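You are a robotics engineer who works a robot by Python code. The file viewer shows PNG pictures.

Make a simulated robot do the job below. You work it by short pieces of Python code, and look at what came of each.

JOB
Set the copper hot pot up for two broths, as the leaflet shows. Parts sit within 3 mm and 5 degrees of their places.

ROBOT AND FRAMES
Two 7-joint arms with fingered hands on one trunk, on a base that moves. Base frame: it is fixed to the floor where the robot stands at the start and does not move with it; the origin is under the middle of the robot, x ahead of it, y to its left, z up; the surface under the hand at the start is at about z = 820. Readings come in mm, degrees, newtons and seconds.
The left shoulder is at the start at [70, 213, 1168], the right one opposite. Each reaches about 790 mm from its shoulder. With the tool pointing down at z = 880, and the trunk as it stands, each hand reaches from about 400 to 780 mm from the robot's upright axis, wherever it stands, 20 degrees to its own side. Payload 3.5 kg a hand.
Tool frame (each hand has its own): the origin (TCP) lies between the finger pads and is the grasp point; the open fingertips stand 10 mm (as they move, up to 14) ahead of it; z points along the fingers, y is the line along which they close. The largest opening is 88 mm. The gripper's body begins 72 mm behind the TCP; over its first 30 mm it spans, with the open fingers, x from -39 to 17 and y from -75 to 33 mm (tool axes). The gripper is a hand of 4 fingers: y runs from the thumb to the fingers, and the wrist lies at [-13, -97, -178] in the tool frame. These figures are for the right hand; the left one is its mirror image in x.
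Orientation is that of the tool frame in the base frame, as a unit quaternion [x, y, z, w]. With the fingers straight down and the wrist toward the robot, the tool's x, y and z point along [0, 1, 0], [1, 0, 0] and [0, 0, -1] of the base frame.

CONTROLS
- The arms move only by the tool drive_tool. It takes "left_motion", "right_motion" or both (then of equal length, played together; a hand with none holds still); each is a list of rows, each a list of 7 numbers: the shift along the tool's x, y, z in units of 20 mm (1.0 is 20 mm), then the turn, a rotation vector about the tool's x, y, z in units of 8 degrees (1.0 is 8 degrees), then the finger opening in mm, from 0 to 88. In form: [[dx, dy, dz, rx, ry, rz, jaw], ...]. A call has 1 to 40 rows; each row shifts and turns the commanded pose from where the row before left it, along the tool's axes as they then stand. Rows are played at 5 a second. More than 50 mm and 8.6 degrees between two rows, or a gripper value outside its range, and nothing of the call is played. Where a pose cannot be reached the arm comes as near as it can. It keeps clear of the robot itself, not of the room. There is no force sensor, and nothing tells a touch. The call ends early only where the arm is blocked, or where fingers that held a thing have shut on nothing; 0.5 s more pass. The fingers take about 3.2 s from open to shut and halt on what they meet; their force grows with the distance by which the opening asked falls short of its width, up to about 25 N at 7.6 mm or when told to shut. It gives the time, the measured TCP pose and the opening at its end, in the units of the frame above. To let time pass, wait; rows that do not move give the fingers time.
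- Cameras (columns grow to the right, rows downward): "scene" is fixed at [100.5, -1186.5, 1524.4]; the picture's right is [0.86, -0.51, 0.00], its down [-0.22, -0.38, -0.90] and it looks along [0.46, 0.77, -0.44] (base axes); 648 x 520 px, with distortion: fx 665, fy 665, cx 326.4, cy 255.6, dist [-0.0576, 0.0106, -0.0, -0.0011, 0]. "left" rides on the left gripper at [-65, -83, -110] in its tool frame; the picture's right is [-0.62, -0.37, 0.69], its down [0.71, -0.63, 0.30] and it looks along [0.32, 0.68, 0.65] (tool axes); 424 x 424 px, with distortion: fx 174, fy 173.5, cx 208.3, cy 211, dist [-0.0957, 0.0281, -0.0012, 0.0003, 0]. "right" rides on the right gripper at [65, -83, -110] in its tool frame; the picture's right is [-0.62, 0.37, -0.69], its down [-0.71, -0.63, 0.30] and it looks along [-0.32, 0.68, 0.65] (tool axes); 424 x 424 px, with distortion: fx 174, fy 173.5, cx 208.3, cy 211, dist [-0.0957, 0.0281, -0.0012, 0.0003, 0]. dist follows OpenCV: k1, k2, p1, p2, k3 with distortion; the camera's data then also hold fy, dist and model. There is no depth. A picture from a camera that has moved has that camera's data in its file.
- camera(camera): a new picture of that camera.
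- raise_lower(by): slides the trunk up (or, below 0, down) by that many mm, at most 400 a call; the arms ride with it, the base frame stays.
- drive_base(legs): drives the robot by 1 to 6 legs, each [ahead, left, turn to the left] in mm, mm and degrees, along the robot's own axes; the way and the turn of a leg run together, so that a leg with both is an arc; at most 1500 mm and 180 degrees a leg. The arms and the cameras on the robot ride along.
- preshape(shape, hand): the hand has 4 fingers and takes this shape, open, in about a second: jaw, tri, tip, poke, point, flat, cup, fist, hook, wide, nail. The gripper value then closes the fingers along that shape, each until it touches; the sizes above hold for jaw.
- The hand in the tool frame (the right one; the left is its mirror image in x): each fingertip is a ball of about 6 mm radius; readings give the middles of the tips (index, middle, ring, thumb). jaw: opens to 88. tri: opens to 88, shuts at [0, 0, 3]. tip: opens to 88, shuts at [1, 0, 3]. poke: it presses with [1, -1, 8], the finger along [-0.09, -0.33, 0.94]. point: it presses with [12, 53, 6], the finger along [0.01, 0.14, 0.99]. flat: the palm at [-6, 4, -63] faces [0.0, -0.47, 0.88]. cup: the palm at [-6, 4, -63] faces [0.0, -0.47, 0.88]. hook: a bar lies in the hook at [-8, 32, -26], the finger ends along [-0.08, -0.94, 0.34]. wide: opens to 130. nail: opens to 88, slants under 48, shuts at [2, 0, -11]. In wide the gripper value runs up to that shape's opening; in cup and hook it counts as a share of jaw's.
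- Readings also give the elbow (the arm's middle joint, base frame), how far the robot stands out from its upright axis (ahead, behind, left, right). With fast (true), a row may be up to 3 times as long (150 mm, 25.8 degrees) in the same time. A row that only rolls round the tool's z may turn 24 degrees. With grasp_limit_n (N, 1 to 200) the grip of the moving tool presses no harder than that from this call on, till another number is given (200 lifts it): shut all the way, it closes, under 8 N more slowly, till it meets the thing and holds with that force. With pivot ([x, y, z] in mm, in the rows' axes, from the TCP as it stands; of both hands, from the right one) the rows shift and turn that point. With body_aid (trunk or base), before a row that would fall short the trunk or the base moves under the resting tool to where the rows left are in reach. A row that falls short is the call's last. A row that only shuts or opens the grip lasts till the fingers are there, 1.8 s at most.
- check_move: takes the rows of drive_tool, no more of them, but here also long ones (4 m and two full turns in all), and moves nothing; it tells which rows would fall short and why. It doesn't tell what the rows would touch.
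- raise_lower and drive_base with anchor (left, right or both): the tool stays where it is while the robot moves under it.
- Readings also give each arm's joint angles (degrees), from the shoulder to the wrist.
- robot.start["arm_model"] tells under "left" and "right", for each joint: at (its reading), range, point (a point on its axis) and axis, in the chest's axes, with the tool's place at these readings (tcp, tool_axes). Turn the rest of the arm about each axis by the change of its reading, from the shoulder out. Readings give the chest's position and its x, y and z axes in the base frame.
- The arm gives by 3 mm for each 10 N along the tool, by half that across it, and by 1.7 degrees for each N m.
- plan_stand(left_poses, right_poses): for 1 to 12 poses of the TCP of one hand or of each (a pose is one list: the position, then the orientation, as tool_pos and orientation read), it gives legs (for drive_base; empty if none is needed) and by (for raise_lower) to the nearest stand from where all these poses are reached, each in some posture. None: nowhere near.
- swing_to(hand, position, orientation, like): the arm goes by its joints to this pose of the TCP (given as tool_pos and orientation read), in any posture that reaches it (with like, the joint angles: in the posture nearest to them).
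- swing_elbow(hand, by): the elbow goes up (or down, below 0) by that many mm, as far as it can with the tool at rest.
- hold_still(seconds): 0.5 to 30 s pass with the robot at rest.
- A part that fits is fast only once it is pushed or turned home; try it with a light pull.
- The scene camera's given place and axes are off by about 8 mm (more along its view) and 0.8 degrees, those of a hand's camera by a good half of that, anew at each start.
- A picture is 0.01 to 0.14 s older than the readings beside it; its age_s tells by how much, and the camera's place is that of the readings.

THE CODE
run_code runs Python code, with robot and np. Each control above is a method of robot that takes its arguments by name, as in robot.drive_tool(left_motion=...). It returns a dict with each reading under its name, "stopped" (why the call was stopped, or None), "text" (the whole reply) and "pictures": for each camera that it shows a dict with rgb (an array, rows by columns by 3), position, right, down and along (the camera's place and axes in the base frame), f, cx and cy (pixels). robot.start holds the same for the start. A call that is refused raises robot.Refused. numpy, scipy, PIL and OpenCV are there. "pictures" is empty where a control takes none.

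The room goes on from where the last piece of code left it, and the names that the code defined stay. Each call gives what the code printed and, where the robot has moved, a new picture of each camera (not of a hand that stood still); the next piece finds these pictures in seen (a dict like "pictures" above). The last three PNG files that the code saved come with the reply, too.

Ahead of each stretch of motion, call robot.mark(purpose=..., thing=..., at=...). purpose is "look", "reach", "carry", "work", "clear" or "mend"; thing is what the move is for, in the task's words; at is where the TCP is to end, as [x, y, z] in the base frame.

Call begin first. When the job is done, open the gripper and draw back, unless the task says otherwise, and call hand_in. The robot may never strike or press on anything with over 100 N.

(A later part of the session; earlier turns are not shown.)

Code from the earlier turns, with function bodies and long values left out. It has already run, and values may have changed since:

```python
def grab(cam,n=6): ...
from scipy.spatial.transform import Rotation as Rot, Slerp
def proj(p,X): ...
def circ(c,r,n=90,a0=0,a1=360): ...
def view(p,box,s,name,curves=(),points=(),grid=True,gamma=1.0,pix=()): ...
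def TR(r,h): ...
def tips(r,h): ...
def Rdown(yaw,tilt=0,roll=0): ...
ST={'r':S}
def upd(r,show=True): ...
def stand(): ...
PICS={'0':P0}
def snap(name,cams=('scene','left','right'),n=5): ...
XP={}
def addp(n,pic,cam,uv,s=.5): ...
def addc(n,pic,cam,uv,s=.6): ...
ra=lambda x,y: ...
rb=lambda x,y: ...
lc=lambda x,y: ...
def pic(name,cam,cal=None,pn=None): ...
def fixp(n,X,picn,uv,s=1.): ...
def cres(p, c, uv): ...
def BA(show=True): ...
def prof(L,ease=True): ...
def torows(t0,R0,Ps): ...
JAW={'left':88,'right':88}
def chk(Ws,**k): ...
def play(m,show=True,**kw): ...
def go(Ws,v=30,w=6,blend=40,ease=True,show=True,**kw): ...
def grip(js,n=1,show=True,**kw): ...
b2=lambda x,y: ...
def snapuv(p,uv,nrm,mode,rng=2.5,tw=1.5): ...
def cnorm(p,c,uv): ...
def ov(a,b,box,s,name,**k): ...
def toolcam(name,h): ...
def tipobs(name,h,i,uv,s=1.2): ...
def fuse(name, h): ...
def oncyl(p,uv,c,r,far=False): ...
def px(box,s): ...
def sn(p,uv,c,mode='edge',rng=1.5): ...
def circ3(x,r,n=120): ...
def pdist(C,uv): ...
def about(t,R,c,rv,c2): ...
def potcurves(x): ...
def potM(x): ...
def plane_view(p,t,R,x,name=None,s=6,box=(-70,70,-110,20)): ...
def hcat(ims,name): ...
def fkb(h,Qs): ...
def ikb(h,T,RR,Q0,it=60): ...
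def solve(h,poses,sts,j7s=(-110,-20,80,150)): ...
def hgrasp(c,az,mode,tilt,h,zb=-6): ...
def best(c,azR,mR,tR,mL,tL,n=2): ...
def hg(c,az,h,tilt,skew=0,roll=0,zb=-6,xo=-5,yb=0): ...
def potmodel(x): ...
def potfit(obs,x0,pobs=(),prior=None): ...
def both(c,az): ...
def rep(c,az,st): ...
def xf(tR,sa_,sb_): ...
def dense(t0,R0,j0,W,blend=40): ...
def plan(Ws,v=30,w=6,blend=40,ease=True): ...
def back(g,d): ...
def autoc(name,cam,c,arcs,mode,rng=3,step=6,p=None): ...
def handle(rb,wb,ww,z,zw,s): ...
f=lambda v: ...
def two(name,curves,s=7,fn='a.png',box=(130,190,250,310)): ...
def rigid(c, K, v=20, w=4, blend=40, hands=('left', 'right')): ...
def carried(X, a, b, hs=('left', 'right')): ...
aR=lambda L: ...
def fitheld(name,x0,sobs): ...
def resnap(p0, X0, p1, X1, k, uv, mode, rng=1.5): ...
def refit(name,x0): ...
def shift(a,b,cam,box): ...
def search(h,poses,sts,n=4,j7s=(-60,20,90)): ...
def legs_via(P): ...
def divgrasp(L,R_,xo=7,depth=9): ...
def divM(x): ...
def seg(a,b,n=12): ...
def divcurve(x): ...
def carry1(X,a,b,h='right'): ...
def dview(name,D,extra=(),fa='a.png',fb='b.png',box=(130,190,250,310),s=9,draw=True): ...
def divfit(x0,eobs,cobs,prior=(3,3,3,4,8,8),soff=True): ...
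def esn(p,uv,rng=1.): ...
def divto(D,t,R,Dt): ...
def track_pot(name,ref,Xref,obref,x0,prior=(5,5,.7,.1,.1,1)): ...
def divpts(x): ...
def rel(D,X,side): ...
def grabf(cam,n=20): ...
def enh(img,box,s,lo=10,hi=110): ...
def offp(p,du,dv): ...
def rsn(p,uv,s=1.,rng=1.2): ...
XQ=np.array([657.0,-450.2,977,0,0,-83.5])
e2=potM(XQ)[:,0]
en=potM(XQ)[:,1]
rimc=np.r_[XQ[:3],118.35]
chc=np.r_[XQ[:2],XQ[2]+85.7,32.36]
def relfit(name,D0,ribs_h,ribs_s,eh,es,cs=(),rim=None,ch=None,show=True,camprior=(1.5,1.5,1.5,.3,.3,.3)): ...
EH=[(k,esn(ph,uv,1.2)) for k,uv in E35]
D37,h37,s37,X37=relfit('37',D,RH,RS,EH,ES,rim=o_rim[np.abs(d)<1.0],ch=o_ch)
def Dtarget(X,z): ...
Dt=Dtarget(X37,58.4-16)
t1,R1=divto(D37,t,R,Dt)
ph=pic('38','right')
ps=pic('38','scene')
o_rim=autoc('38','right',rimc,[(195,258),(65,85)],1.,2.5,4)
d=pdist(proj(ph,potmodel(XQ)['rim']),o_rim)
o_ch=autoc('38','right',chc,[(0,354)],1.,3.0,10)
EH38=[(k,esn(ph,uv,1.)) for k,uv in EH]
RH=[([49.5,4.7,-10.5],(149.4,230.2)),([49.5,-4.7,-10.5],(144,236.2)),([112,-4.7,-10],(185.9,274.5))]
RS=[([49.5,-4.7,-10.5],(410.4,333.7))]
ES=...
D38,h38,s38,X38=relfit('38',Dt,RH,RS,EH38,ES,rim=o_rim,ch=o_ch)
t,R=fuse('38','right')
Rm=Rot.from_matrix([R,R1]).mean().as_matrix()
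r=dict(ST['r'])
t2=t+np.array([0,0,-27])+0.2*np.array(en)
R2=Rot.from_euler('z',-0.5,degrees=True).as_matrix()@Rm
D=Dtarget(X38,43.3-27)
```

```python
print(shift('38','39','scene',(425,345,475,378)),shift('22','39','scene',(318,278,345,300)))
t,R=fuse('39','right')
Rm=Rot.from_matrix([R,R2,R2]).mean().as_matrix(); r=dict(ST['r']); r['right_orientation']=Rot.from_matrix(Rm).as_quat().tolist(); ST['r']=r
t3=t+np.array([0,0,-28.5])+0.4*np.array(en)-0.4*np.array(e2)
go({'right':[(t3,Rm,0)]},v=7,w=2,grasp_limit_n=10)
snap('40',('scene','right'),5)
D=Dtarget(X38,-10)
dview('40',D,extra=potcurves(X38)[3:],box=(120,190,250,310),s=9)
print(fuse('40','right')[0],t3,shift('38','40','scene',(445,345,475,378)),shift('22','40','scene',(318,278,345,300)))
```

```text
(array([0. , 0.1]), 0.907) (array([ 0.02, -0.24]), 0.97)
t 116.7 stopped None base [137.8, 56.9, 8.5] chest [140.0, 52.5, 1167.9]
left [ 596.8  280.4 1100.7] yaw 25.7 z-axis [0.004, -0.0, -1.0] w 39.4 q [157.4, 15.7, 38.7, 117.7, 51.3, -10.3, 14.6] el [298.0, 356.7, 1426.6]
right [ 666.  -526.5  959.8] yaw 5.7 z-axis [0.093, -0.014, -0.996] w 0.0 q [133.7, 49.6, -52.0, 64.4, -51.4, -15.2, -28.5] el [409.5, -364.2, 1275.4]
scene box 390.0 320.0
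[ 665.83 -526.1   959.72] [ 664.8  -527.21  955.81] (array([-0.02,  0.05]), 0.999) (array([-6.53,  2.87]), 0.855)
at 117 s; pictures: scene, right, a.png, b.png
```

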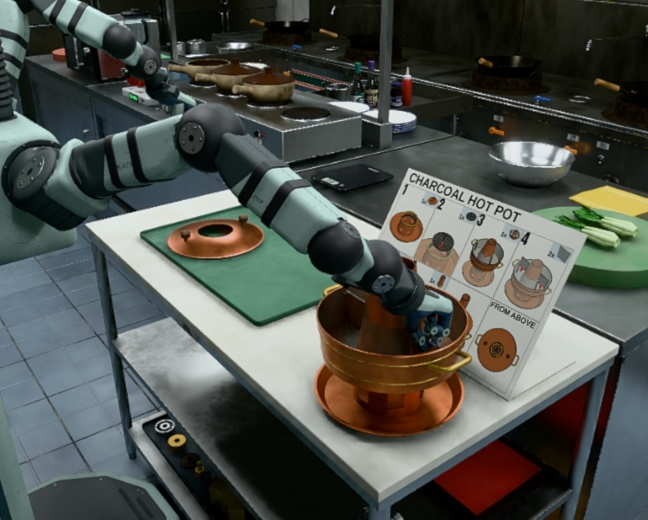

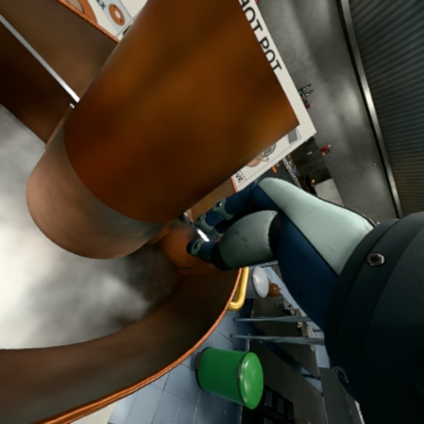

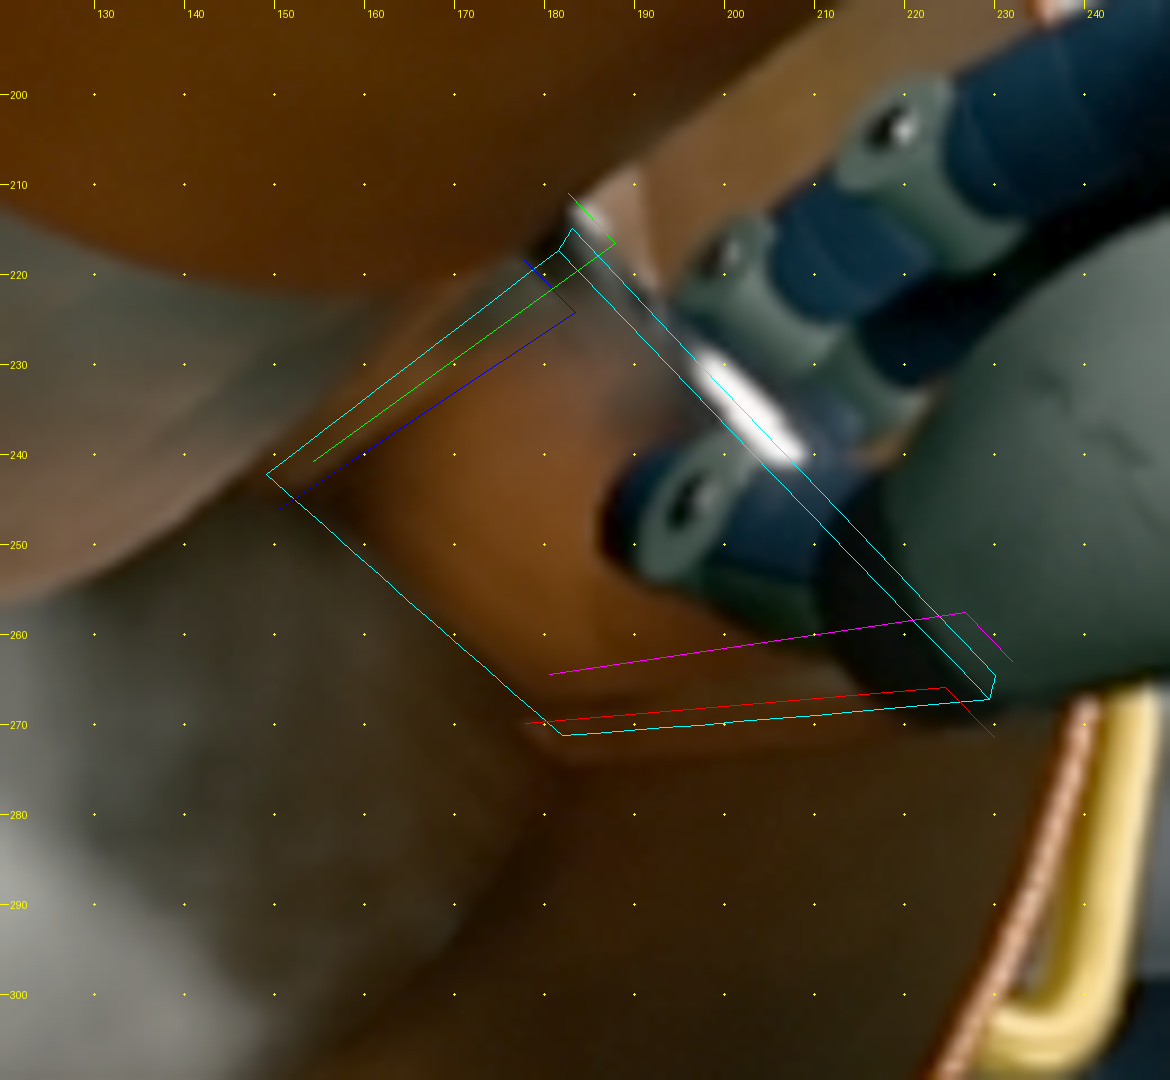

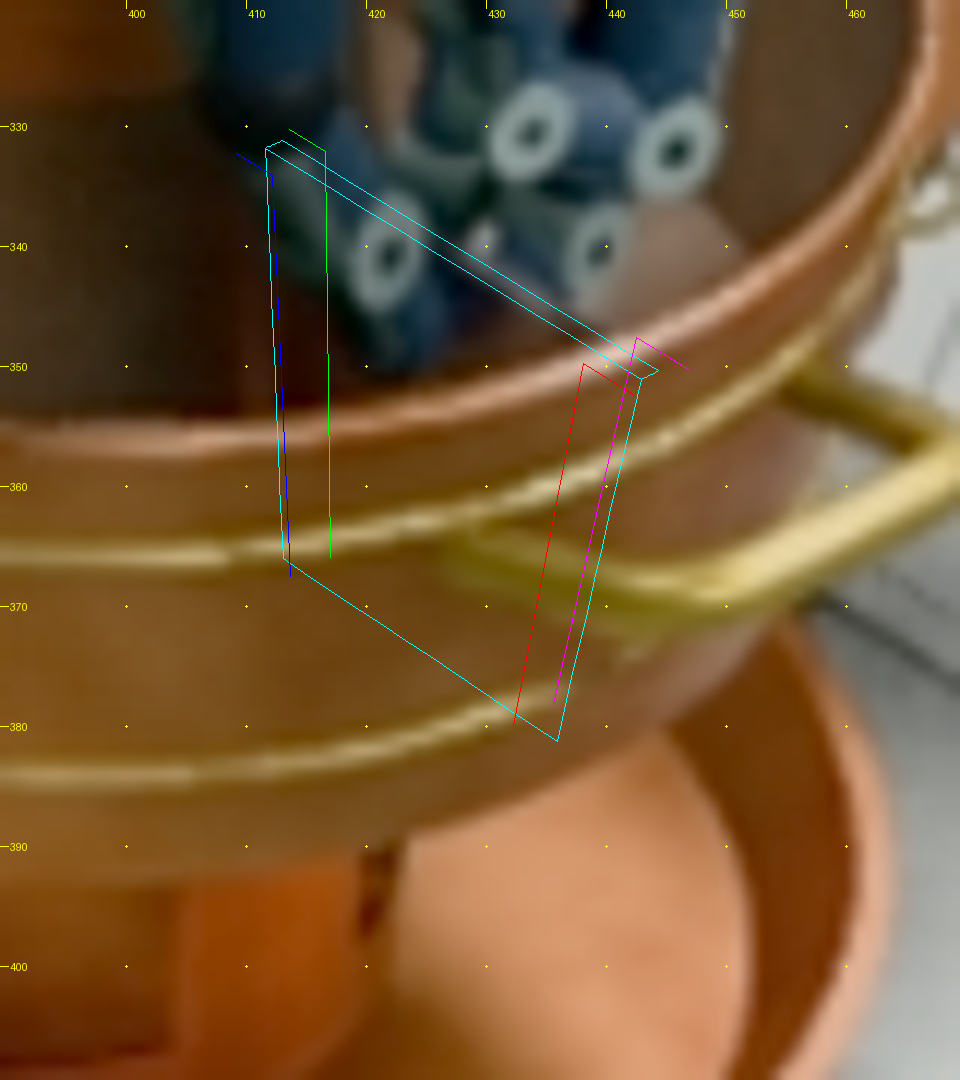

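```python
import json
PICS['40']['left']=grab('left',5); PICS['40']['left']['cam']='left'
p=pic('40','left'); view(p,(0,0,424,424),2.5,'a.png',gamma=.8,points=[XP['knobF'],XP['knobN']])
# best views of the knobs so far
L=[]
for n in PICS:
    for c in PICS[n]:
        if c=='scene': continue
        p=pic(n,c)
        for k in ('knobF','knobN'):
            d=XP[k]-p['position']; 
            if d@p['along']/np.linalg.norm(d)<.55: continue
            uv=proj(p,XP[k])[0]
            if 10<uv[0]<414 and 10<uv[1]<414: L.append((round(np.linalg.norm(d)),n,c,k,uv.round().tolist(),round(np.degrees(np.arcsin(-d[2]/np.linalg.norm(d))))))
for l in sorted(L)[:25]: print(l)
view(pic('40','scene'),(160,195,290,265),9,'b.png',gamma=.8)
```

```text
(303, '14', 'left', 'knobN', [301.0, 121.0], 76)
(344, '1', 'left', 'knobN', [348.0, 236.0], 78)
(359, '36', 'left', 'knobN', [314.0, 281.0], 77)
(361, '40', 'left', 'knobN', [313.0, 280.0], 76)
(382, '0', 'left', 'knobN', [261.0, 261.0], 62)
(393, '10', 'left', 'knobN', [307.0, 179.0], 59)
(407, '21', 'right', 'knobF', [84.0, 185.0], 63)
(407, '36', 'left', 'knobF', [280.0, 205.0], 59)
(409, '40', 'left', 'knobF', [279.0, 205.0], 59)
(411, '1', 'left', 'knobF', [295.0, 171.0], 55)
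(417, '8', 'right', 'knobN', [174.0, 122.0], 33)
(431, '9', 'right', 'knobN', [167.0, 129.0], 36)
(440, '8', 'right', 'knobF', [222.0, 176.0], 31)
(441, '7', 'right', 'knobN', [166.0, 131.0], 37)
(447, '10', 'right', 'knobN', [142.0, 132.0], 46)
(453, '9', 'right', 'knobF', [214.0, 180.0], 34)
(463, '7', 'right', 'knobF', [212.0, 180.0], 35)
(465, '10', 'right', 'knobF', [194.0, 178.0], 44)
(470, '0', 'left', 'knobF', [221.0, 217.0], 46)
(495, '10', 'left', 'knobF', [295.0, 120.0], 43)
(518, '1', 'right', 'knobF', [42.0, 112.0], 49)
(688, '20', 'left', 'knobN', [155.0, 346.0], 31)
(718, '20', 'left', 'knobF', [151.0, 294.0], 29)
at 117 s; pictures: a.png, b.png
```

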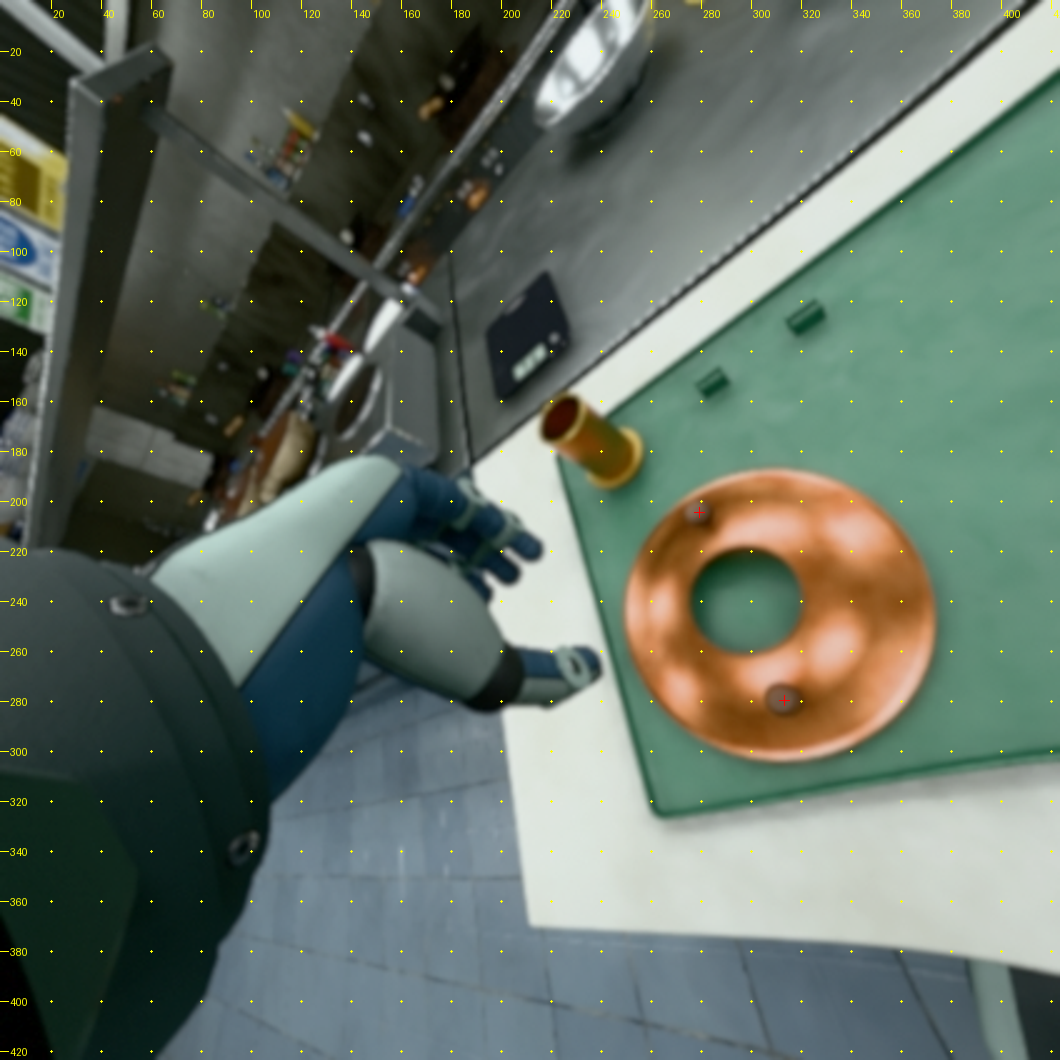

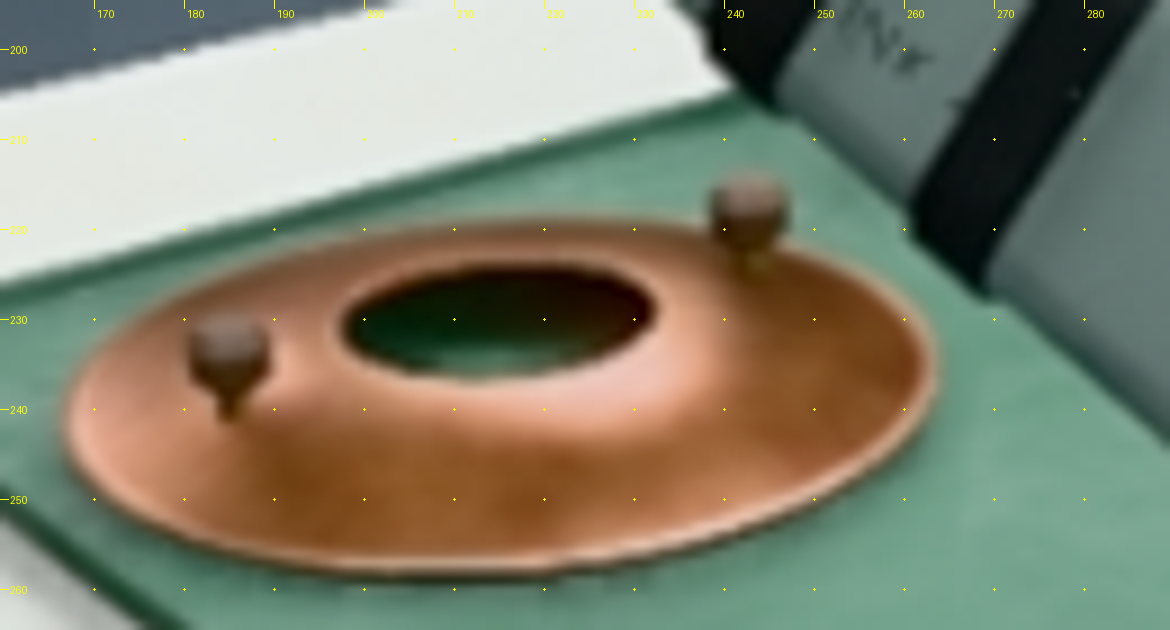

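```python
import time,itertools
LC=np.array([648.0,276.3,864.]); KF=np.array([728.3,286,864]); KN=np.array([566.5,265.4,864])
PC=np.array([656.7,-450.3,1014.]); u=np.array([np.cos(np.radians(-83.7)),np.sin(np.radians(-83.7)),0])
xmax=lambda y:148-0.108*(y+20)
t0=time.time()
SA=[(137.8,56.9,hd,z) for hd in (8.5,20,30,40,50,60) for z in (1168,)]
print('pick right: rows aR; cols heading',[s[2] for s in SA])
for aR in (-30,-15,0,15,30):
    o=[solve('right',[(KF+[0,0,dz],Rdown(97.3+aR))]*len(SA),SA) for dz in (0,260)]
    print(aR,[np.round(a[1]).tolist() for a in o],'elbow',np.round(o[0][0][:,3]).tolist())
print('pick left')
for aL in (-90,-75,-60,-45,-30):
    o=[solve('left',[(KN+[0,0,dz],Rdown(97.3+aL))]*len(SA),SA) for dz in (0,260)]
    print(aL,[np.round(a[1]).tolist() for a in o],'elbow',np.round(o[0][0][:,3]).tolist())
print(time.time()-t0)
```

```text
pick right: rows aR; cols heading [8.5, 20, 30, 40, 50, 60]
-30 [[2.0, 29.0, 47.0, 58.0, 49.0, 42.0], [2.0, 25.0, 40.0, 35.0, 27.0, 14.0]] elbow [26.0, 54.0, 72.0, 86.0, 95.0, 102.0]
-15 [[-23.0, 26.0, 45.0, 59.0, 55.0, 47.0], [-14.0, 23.0, 41.0, 38.0, 30.0, 16.0]] elbow [20.0, 45.0, 65.0, 79.0, 89.0, 97.0]
0 [[-31.0, 19.0, 41.0, 60.0, 59.0, 54.0], [-32.0, 19.0, 37.0, 40.0, 31.0, 19.0]] elbow [22.0, 30.0, 54.0, 70.0, 83.0, 90.0]
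15 [[-52.0, -15.0, 35.0, 55.0, 61.0, 56.0], [-53.0, -14.0, 33.0, 42.0, 32.0, 18.0]] elbow [3.0, 5.0, 40.0, 60.0, 74.0, 82.0]
30 [[-72.0, -37.0, -2.0, 47.0, 63.0, 54.0], [-70.0, -38.0, -4.0, 34.0, 35.0, 21.0]] elbow [3.0, 3.0, 8.0, 49.0, 65.0, 75.0]
pick left
-90 [[20.0, 30.0, 31.0, 22.0, 12.0, 1.0], [19.0, 25.0, 29.0, 23.0, 12.0, -3.0]] elbow [124.0, 114.0, 104.0, 93.0, 82.0, 69.0]
-75 [[21.0, 27.0, 22.0, 14.0, 6.0, -38.0], [15.0, 21.0, 25.0, 16.0, 6.0, -47.0]] elbow [123.0, 112.0, 101.0, 90.0, 78.0, 65.0]
-60 [[24.0, 18.0, 12.0, 5.0, -21.0, -100.0], [13.0, 18.0, 18.0, 9.0, -17.0, -98.0]] elbow [119.0, 108.0, 96.0, 84.0, 70.0, 59.0]
-45 [[18.0, 11.0, 4.0, -22.0, -97.0, -183.0], [12.0, 17.0, 9.0, -6.0, -79.0, -149.0]] elbow [114.0, 101.0, 89.0, 74.0, 60.0, 53.0]
-30 [[14.0, 6.0, -13.0, -75.0, -162.0, -245.0], [12.0, 10.0, -3.0, -67.0, -137.0, -195.0]] elbow [108.0, 94.0, 79.0, 63.0, 53.0, 49.0]
0.603334903717041
at 117 s; pictures: none, as the robot has not moved
```

```python
t0=time.time()
SB=[(xmax(y)-3,y,hd,1168) for y in (-60,-150,-250,-350) for hd in (-40,-25,-10,5)]
print([(s[1],s[2]) for s in SB])
for aR in (-30,-15,0,15,30):
    o=[solve('right',[(PC+81.5*u+[0,0,dz],Rdown(6.3+aR))]*len(SB),SB) for dz in (0,110)]
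    print('R',aR,np.round(np.minimum(o[0][1],o[1][1])).astype(int).reshape(4,4).tolist())
for aL in (-90,-75,-60,-45,-30):
    o=[solve('left',[(PC-81.5*u+[0,0,dz],Rdown(6.3+aL))]*len(SB),SB) for dz in (0,110)]
    print('L',aL,np.round(np.minimum(o[0][1],o[1][1])).astype(int).reshape(4,4).tolist())
print(time.time()-t0)
```

```text
[(-60, -40), (-60, -25), (-60, -10), (-60, 5), (-150, -40), (-150, -25), (-150, -10), (-150, 5), (-250, -40), (-250, -25), (-250, -10), (-250, 5), (-350, -40), (-350, -25), (-350, -10), (-350, 5)]
R -30 [[13, 39, 26, 6], [16, 34, 24, 6], [12, 30, 22, 8], [3, 19, 21, 11]]
R -15 [[16, 40, 28, 8], [20, 36, 26, 6], [18, 33, 25, 11], [10, 27, 24, 15]]
R 0 [[-3, 42, 31, 9], [21, 37, 28, 7], [21, 35, 28, 12], [14, 33, 28, 16]]
R 15 [[-21, 42, 33, 12], [20, 42, 31, 9], [21, 39, 31, 14], [17, 37, 32, 18]]
R 30 [[-41, 27, 37, 13], [16, 44, 32, 12], [19, 42, 34, 18], [16, 38, 35, 22]]
L -90 [[39, 24, -40, -237], [33, 41, 21, -44], [20, 33, 41, 20], [4, 21, 35, 38]]
L -75 [[35, 24, -30, -215], [30, 37, 22, -25], [15, 28, 40, 21], [1, 16, 29, 40]]
L -60 [[32, 21, -49, -214], [27, 33, 20, -31], [12, 25, 36, 21], [-9, 11, 25, 39]]
L -45 [[30, 15, -87, -231], [23, 30, 15, -59], [10, 24, 31, 18], [-31, 8, 22, 35]]
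L -30 [[25, 7, -136, -265], [20, 25, 8, -103], [10, 22, 27, 12], [-46, 7, 21, 30]]
0.9647500514984131
at 117 s; pictures: none, as the robot has not moved
```

```python
SB=[(xmax(y)-3,y,hd,z) for y in (-60,-100,-140,-180) for hd in (-45,-38,-31,-24) for z in (1168,1218,1268)]
aR,aL=-15,-62
def sc(h,P): 
    o=[solve(h,[p]*len(SB),SB) for p in P]; return np.min([a[1] for a in o],0),np.min([a[0][:,3] for a in o],0)
r1=sc('right',[(PC+81.5*u+[0,0,dz],Rdown(6.3+aR)) for dz in (0,110)])
l1=sc('left',[(PC-81.5*u+[0,0,dz],Rdown(6.3+aL)) for dz in (0,110)])
l2=[sc('left',[(np.array([848,367,927.]),Rdown(y))]) for y in (-10,10,30)]
l3=[sc('left',[(np.array([657,-450,z]),Rdown(y)) for z in (1148,1190)]) for y in (-90,-70,-50)]
S=np.array([r1[0],l1[0],np.max([a[0] for a in l2],0),np.max([a[0] for a in l3],0)])
for i in np.argsort(-S.min(0))[:16]: print(np.round(SB[i]),S[:,i].round(),'elb',round(r1[1][i]),round(l1[1][i]),[ (round(a[0][i]),round(a[1][i])) for a in l2],[(round(a[0][i]),round(a[1][i])) for a in l3])
```

```text
[ 158. -140.  -31. 1268.] [39. 40. 46. 35.] elb 73 102 [(-13, 18), (35, 37), (46, 48)] [(35, 69), (35, 76), (29, 78)]
[ 158. -140.  -31. 1218.] [37. 37. 42. 33.] elb 71 101 [(20, 22), (40, 42), (42, 48)] [(33, 64), (32, 71), (27, 73)]
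[ 162. -180.  -31. 1218.] [35. 32. 40. 41.] elb 77 110 [(-36, 18), (24, 26), (40, 42)] [(41, 76), (36, 82), (32, 86)]
[ 162. -180.  -24. 1218.] [39. 37. 38. 31.] elb 87 102 [(-35, 7), (22, 24), (38, 40)] [(30, 66), (31, 73), (26, 76)]
[ 162. -180.  -31. 1168.] [34. 30. 32. 36.] elb 72 105 [(-13, 11), (31, 35), (32, 34)] [(36, 68), (33, 75), (29, 78)]
[ 162. -180.  -31. 1268.] [37. 32. 29. 43.] elb 79 111 [(-33, 22), (-12, 20), (29, 31)] [(43, 81), (40, 88), (36, 90)]
[ 158. -140.  -31. 1168.] [35. 32. 35. 29.] elb 66 97 [(31, 33), (35, 37), (31, 46)] [(29, 56), (29, 63), (24, 65)]
[ 158. -140.  -38. 1268.] [29. 34. 39. 42.] elb 62 109 [(-162, 17), (18, 35), (39, 47)] [(42, 79), (39, 86), (35, 88)]
[ 154. -100.  -38. 1268.] [28. 40. 45. 38.] elb 53 101 [(-11, 33), (44, 46), (45, 52)] [(38, 67), (37, 74), (31, 75)]
[ 162. -180.  -24. 1168.] [34. 33. 43. 27.] elb 83 98 [(-18, 19), (31, 33), (43, 45)] [(27, 58), (27, 66), (23, 68)]
[ 158. -140.  -38. 1218.] [27. 33. 37. 40.] elb 59 108 [(-3, 25), (34, 40), (37, 43)] [(40, 74), (35, 80), (31, 83)]
[ 162. -180.  -24. 1268.] [43. 39. 26. 33.] elb 89 103 [(-45, 7), (-13, 20), (26, 28)] [(33, 71), (33, 78), (28, 81)]
[ 154. -100.  -31. 1268.] [40. 39. 53. 26.] elb 66 92 [(33, 35), (49, 51), (53, 55)] [(26, 55), (26, 63), (21, 64)]
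[ 154. -100.  -38. 1218.] [26. 36. 38. 35.] elb 50 100 [(33, 35), (38, 48), (35, 55)] [(35, 61), (34, 68), (29, 70)]
[ 149.  -60.  -38. 1268.] [25. 40. 46. 28.] elb 40 91 [(44, 46), (46, 57), (44, 61)] [(28, 51), (28, 59), (23, 59)]
[ 162. -180.  -38. 1218.] [26. 25. 35. 38.] elb 66 116 [(-102, 12), (-2, 25), (35, 39)] [(38, 84), (34, 91), (29, 93)]
at 117 s; pictures: none, as the robot has not moved
```

```python
for h in ('left','right'): print(h,tips(ST['r'],h))
S0=stand(); SA=(137.8,56.9,22.,1168.); SBs=(157,-130,-32,1268.)
t,R=fuse('40','right'); tl,Rl=TR(ST['r'],'left')
yR,yL=97.3+aR,97.3+aL
pre=lambda K,y,dz: xf((K+[0,0,dz],Rdown(y)),SA,S0)
WR=[(t+[0,0,60],R,18),(t+[8,-4,160],R,30),(t+[20,110,165],Rdown(20),42),(*pre(KF,yR,150),42)]
WL=[(*pre(KN,yL,150),42)]
print(WR[-1][0],WL[-1][0])
chk({'right':WR,'left':WL},v=40,w=7)
# on down to the knobs, and up to the carry pose, as from stand A
car=lambda s,a,dz: xf((PC+s*81.5*u+[0,0,dz],Rdown(6.3+a)),SBs,S0)
WR2=WR+[(*pre(KF,yR,0),42),(*pre(KF,yR,60),42),(*car(1,aR,110),42),(*car(1,aR,0),42)]
WL2=WL+[(*pre(KN,yL,0),42),(*pre(KN,yL,60),42),(*car(-1,aL,110),42),(*car(-1,aL,0),42)]
mR=torows(t,R,WR2); mL=[[0,0,0,0,0,0,42]]*3+torows(tl,Rl,WL2)
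print(robot.check_move(left_motion=mL,right_motion=mR)['text'])
print('carry centre from stand A',xf((PC+[0,0,110],np.eye(3)),SBs,SA)[0])
```

```text
left [[ 622.    286.65 1097.81]
 [ 616.19  299.84 1097.38]
 [ 609.48  313.27 1101.34]
 [ 572.66  268.54 1098.7 ]]
right [[ 671.07 -519.03  956.71]
 [ 671.46 -532.06  956.41]
 [ 659.03 -546.56 1014.78]
 [ 660.18 -527.21  956.48]]
[ 765.47  141.82 1013.9 ] [ 603.33  159.56 1013.9 ]
23 rows; every row is in reach
left fingertips at the last pose, as now bent (base frame): [[630.0, 165.0, 1010.0], [626.0, 178.0, 1010.0], [620.0, 192.0, 1013.0], [580.0, 150.0, 1011.0]]
right fingertips at the last pose, as now bent (base frame): [[764.0, 147.0, 1006.0], [778.0, 142.0, 1006.0], [788.0, 129.0, 1064.0], [768.0, 134.0, 1007.0]]
every row is in reach
left fingertips at the last pose, as now bent (base frame): [[691.0, 183.0, 910.0], [696.0, 196.0, 910.0], [700.0, 210.0, 913.0], [642.0, 201.0, 911.0]]
right fingertips at the last pose, as now bent (base frame): [[788.0, 89.0, 905.0], [796.0, 77.0, 905.0], [796.0, 60.0, 963.0], [783.0, 76.0, 907.0]]
carry centre from stand A [ 690.64  272.9  1024.  ]
at 117 s; pictures: scene
```

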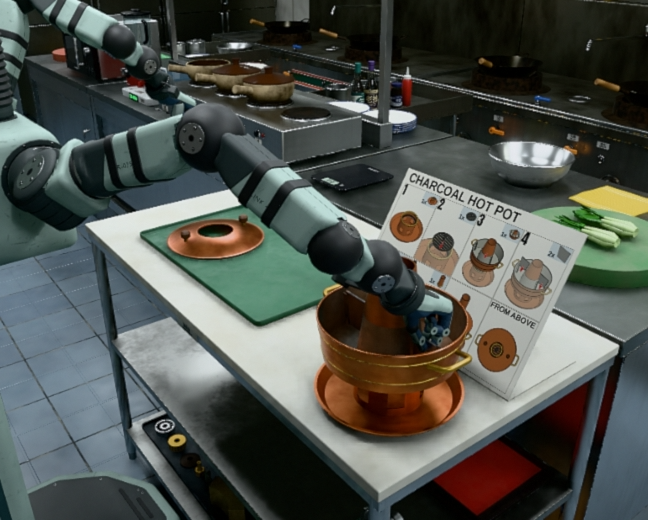

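```python
t,R=fuse('40','right')
robot.mark(purpose='clear',thing='second divider',at=[float(t[0]+6),float(t[1]-3),1110])
play({'right_motion':[[0,0,0,0,0,0,18]]},show=False)
t,R=TR(ST['r'],'right'); print(t,ST['r']['right_gripper_width'])
go({'right':[(t+[0,0,55],R,20),(np.array([t[0]+6,t[1]-3,1110]),R,34)]},v=30,w=6)
snap('41',('scene','right'),5)
D2=Dtarget(XQ,-10); D1=np.r_[XQ[:3]+potM(XQ)@[-81.3,0,-10],0,0,6.5]
view(pic('41','right'),(0,130,200,330),5.5,'a.png',gamma=.7)
view(pic('41','scene'),(310,245,480,380),7,'b.png',gamma=.7)
view(pic('41','scene'),(330,275,460,360),9,'c.png',gamma=.7,curves=[divcurve(D1),divcurve(D2)])
print(shift('22','41','scene',(376,258,414,278)),shift('38','41','scene',(445,345,475,378)))
```

```text
[ 664.7 -525.   955.6] 18.2
t 120.1 stopped None base [137.8, 56.9, 8.5] chest [139.6, 52.3, 1169.2]
left [ 598.4  280.7 1099.7] yaw 25.7 z-axis [0.004, -0.0, -1.0] w 39.4 q [157.5, 15.7, 38.7, 117.7, 51.3, -10.4, 14.5] el [298.0, 356.7, 1426.6]
right [ 672.4 -529.4 1109.9] yaw 5.6 z-axis [0.09, -0.011, -0.996] w 32.8 q [150.9, 44.0, -58.2, 55.0, -54.4, -35.0, -16.1] el [375.4, -351.9, 1332.1]
(array([0.06, 0.21]), 0.986) (array([-0.08,  0.05]), 0.997)
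at 120 s; pictures: scene, right, a.png, b.png, c.png
```

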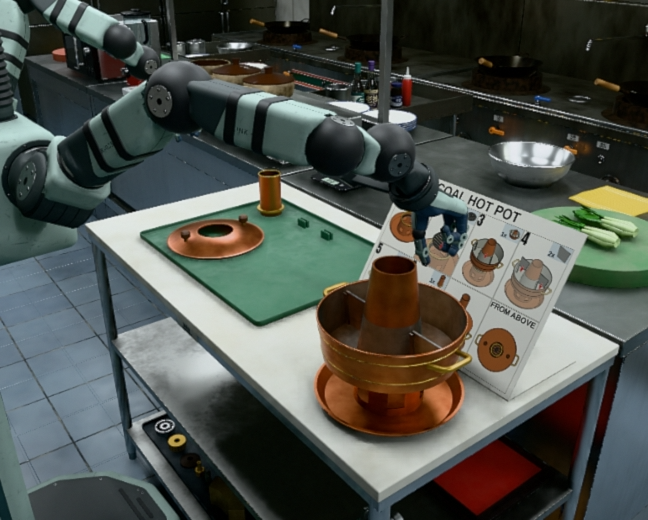

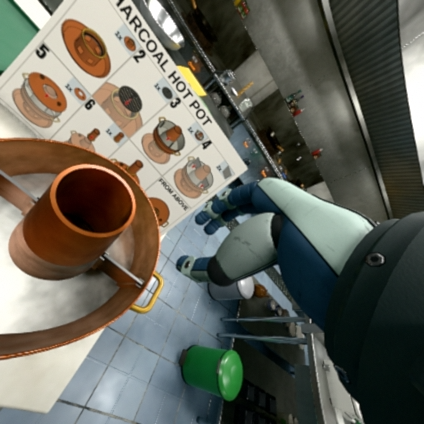

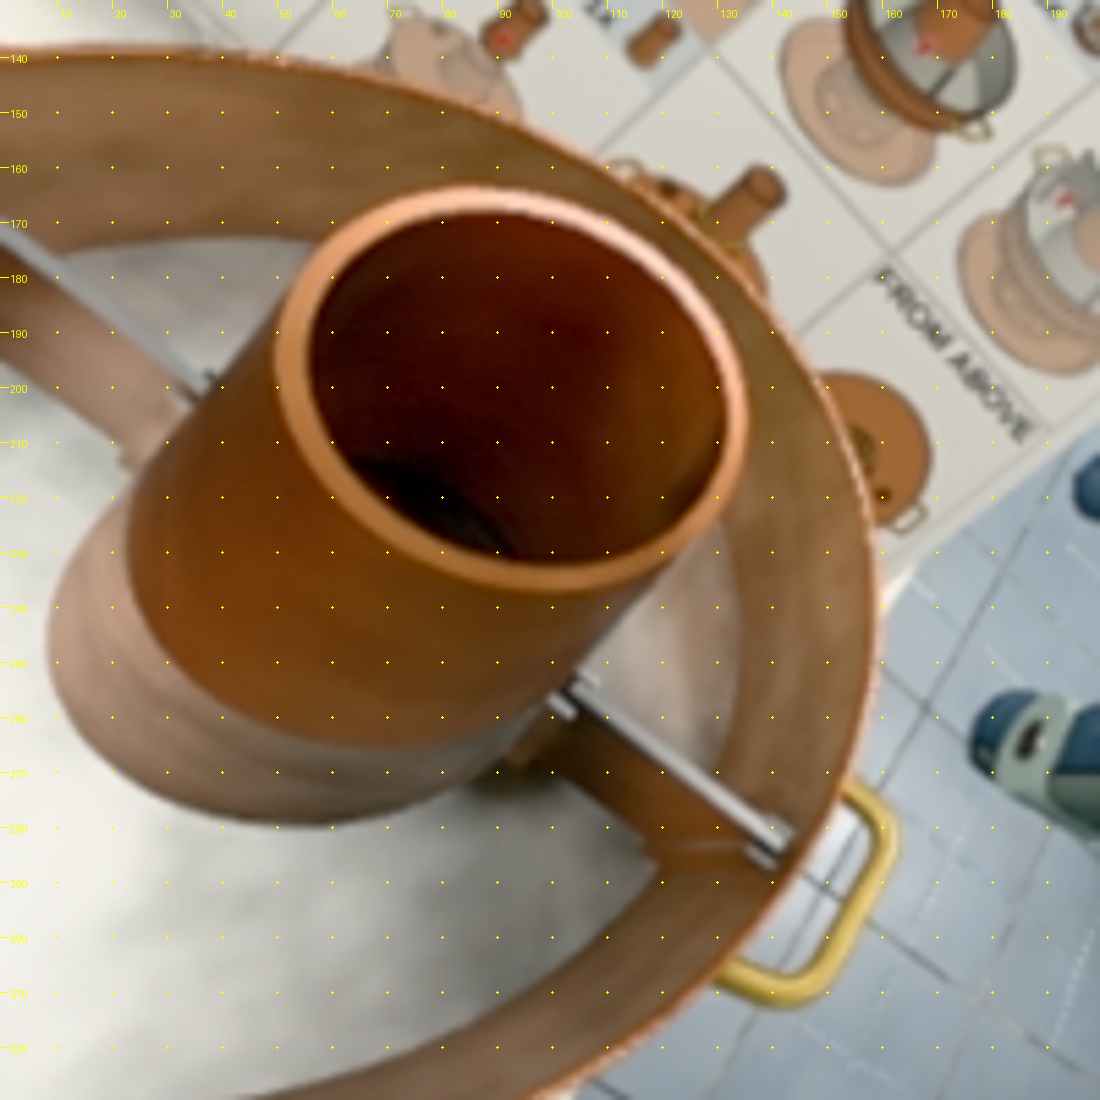

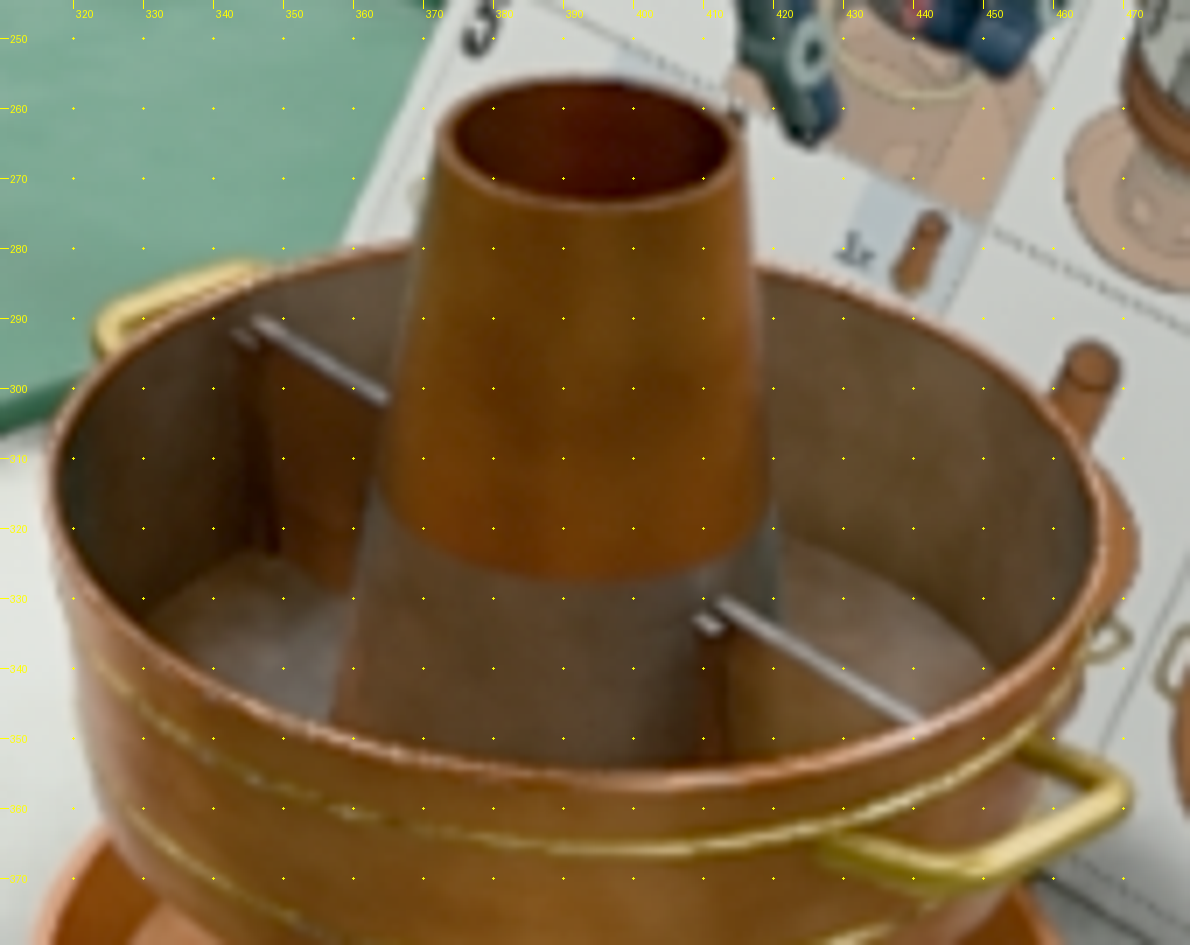

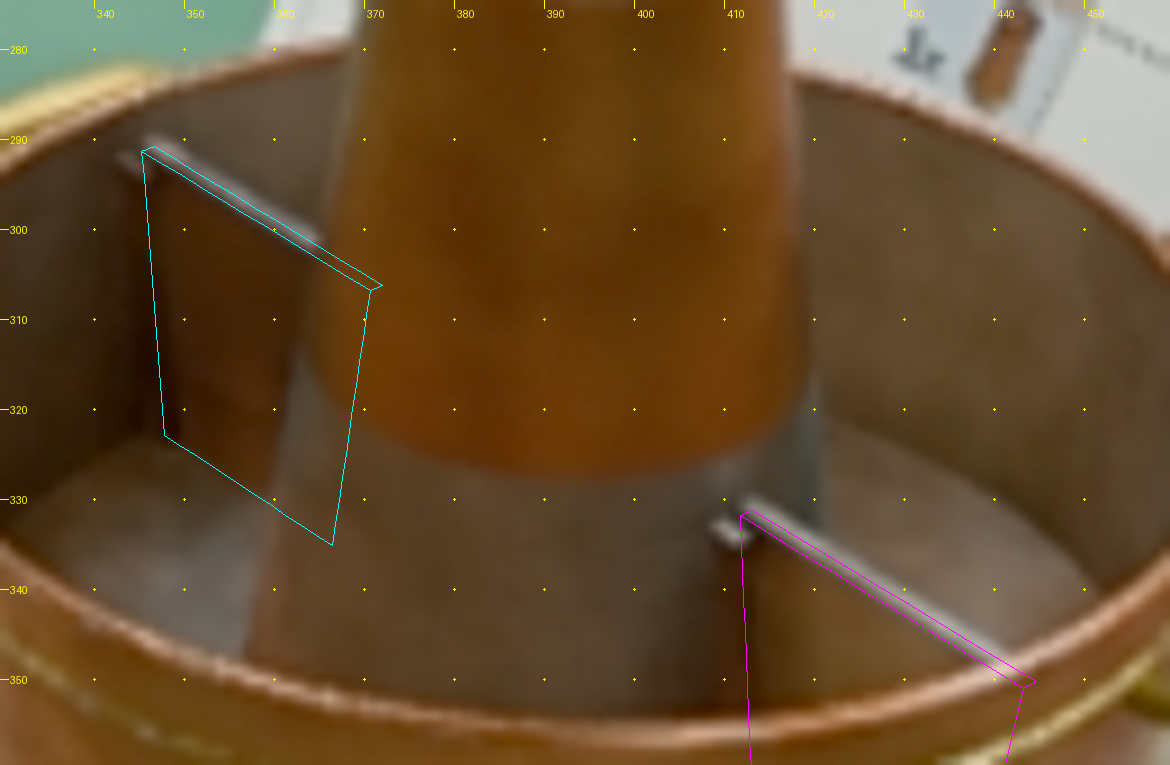

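```python
robot.mark(purpose='reach',thing='lid',at=[728,286,864])
upd(robot.preshape(shape='tri',hand='left'),False); JAW['left']=88
upd(robot.drive_base(legs=[[0,0,13.5]]))
t,R=TR(ST['r'],'right')
WR=[(np.array([740,-60,1100.]),Rdown(50),44),(KF+[0,-30,150],Rdown(yR),44),(KF+[0,0,60],Rdown(yR),44)]
WL=[(KN+[-10,25,150],Rdown(yL),50),(KN+[0,0,60],Rdown(yL),44)]
chk({'right':WR,'left':WL},v=42,w=7,blend=70)
```

```text
t 122.6 stopped None base [139.6, 52.9, 21.9] chest [139.5, 53.8, 1167.5]
left [ 534.3  382.1 1100.1] yaw 39.2 z-axis [0.005, 0.002, -1.0] w 87.0 q [157.5, 15.8, 38.7, 117.7, 51.3, -10.3, 14.5] el [220.6, 384.8, 1425.7]
right [ 794.1 -389.  1111.6] yaw 18.9 z-axis [0.09, 0.009, -0.996] w 33.1 q [150.9, 43.9, -58.3, 55.1, -54.4, -34.9, -16.2] el [464.7, -284.5, 1331.7]
20 rows; every row is in reach
left fingertips at the last pose, as now bent (base frame): [[608.0, 286.0, 921.0], [602.0, 299.0, 920.0], [549.0, 278.0, 970.0], [525.0, 236.0, 923.0]]
right fingertips at the last pose, as now bent (base frame): [[724.0, 310.0, 919.0], [738.0, 308.0, 920.0], [748.0, 277.0, 970.0], [725.0, 263.0, 921.0]]
at 123 s; pictures: scene, right, left
```

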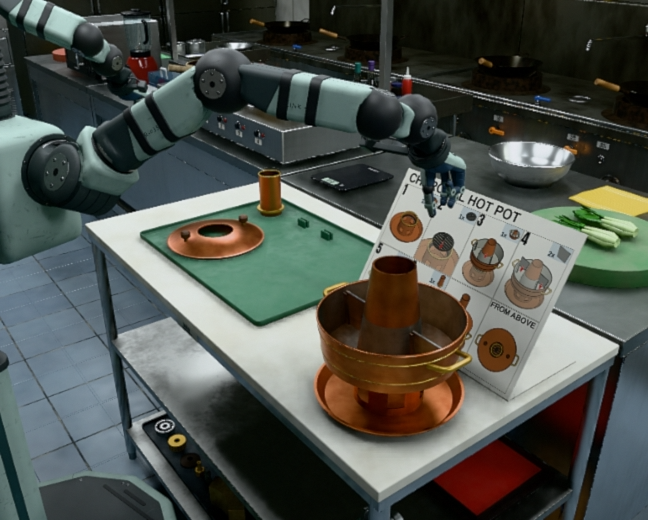

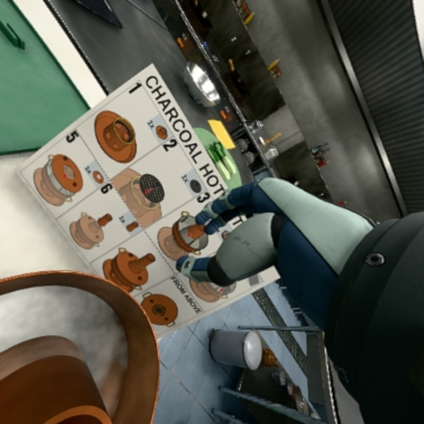

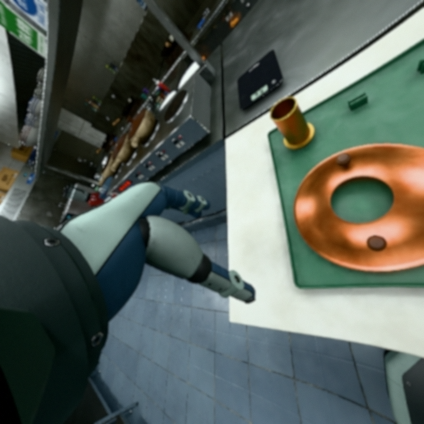

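```python
snap('42',('scene','right','left'),5)
view(pic('42','right'),(10,130,200,340),5.5,'c.png',grid=False)
fuse('42','right'); fuse('42','left')
go({'right':WR,'left':WL},v=42,w=7,blend=70)
snap('43',n=5)
def lidcurves(c,yaw=7.3): 
    c=np.array(c,float); return [circ([c[0],c[1],c[2]],121.4,181),circ([c[0],c[1],c[2]+19],44.1)]
for h,f in (('left','a.png'),('right','b.png')):
    view(pic('43',h),(0,0,424,424),2.5,f,gamma=.8,points=[KF,KN],curves=lidcurves([648,276.3,831.2]))
```

```text
t 127.8 stopped None base [139.6, 52.9, 21.9] chest [141.7, 56.6, 1168.5]
left [567.5 264.3 924.5] yaw 35.1 z-axis [-0.001, 0.003, -1.0] w 45.1 q [131.5, -10.4, 41.7, 113.0, 49.1, 8.9, 37.5] el [362.2, 296.4, 1341.8]
right [728.1 286.5 922.7] yaw 82.0 z-axis [-0.004, 0.002, -1.0] w 42.7 q [107.5, -14.1, -14.8, 48.9, -47.6, -19.1, -14.2] el [522.2, 49.5, 1225.1]
at 128 s; pictures: scene, right, left, c.png, a.png, b.png
```

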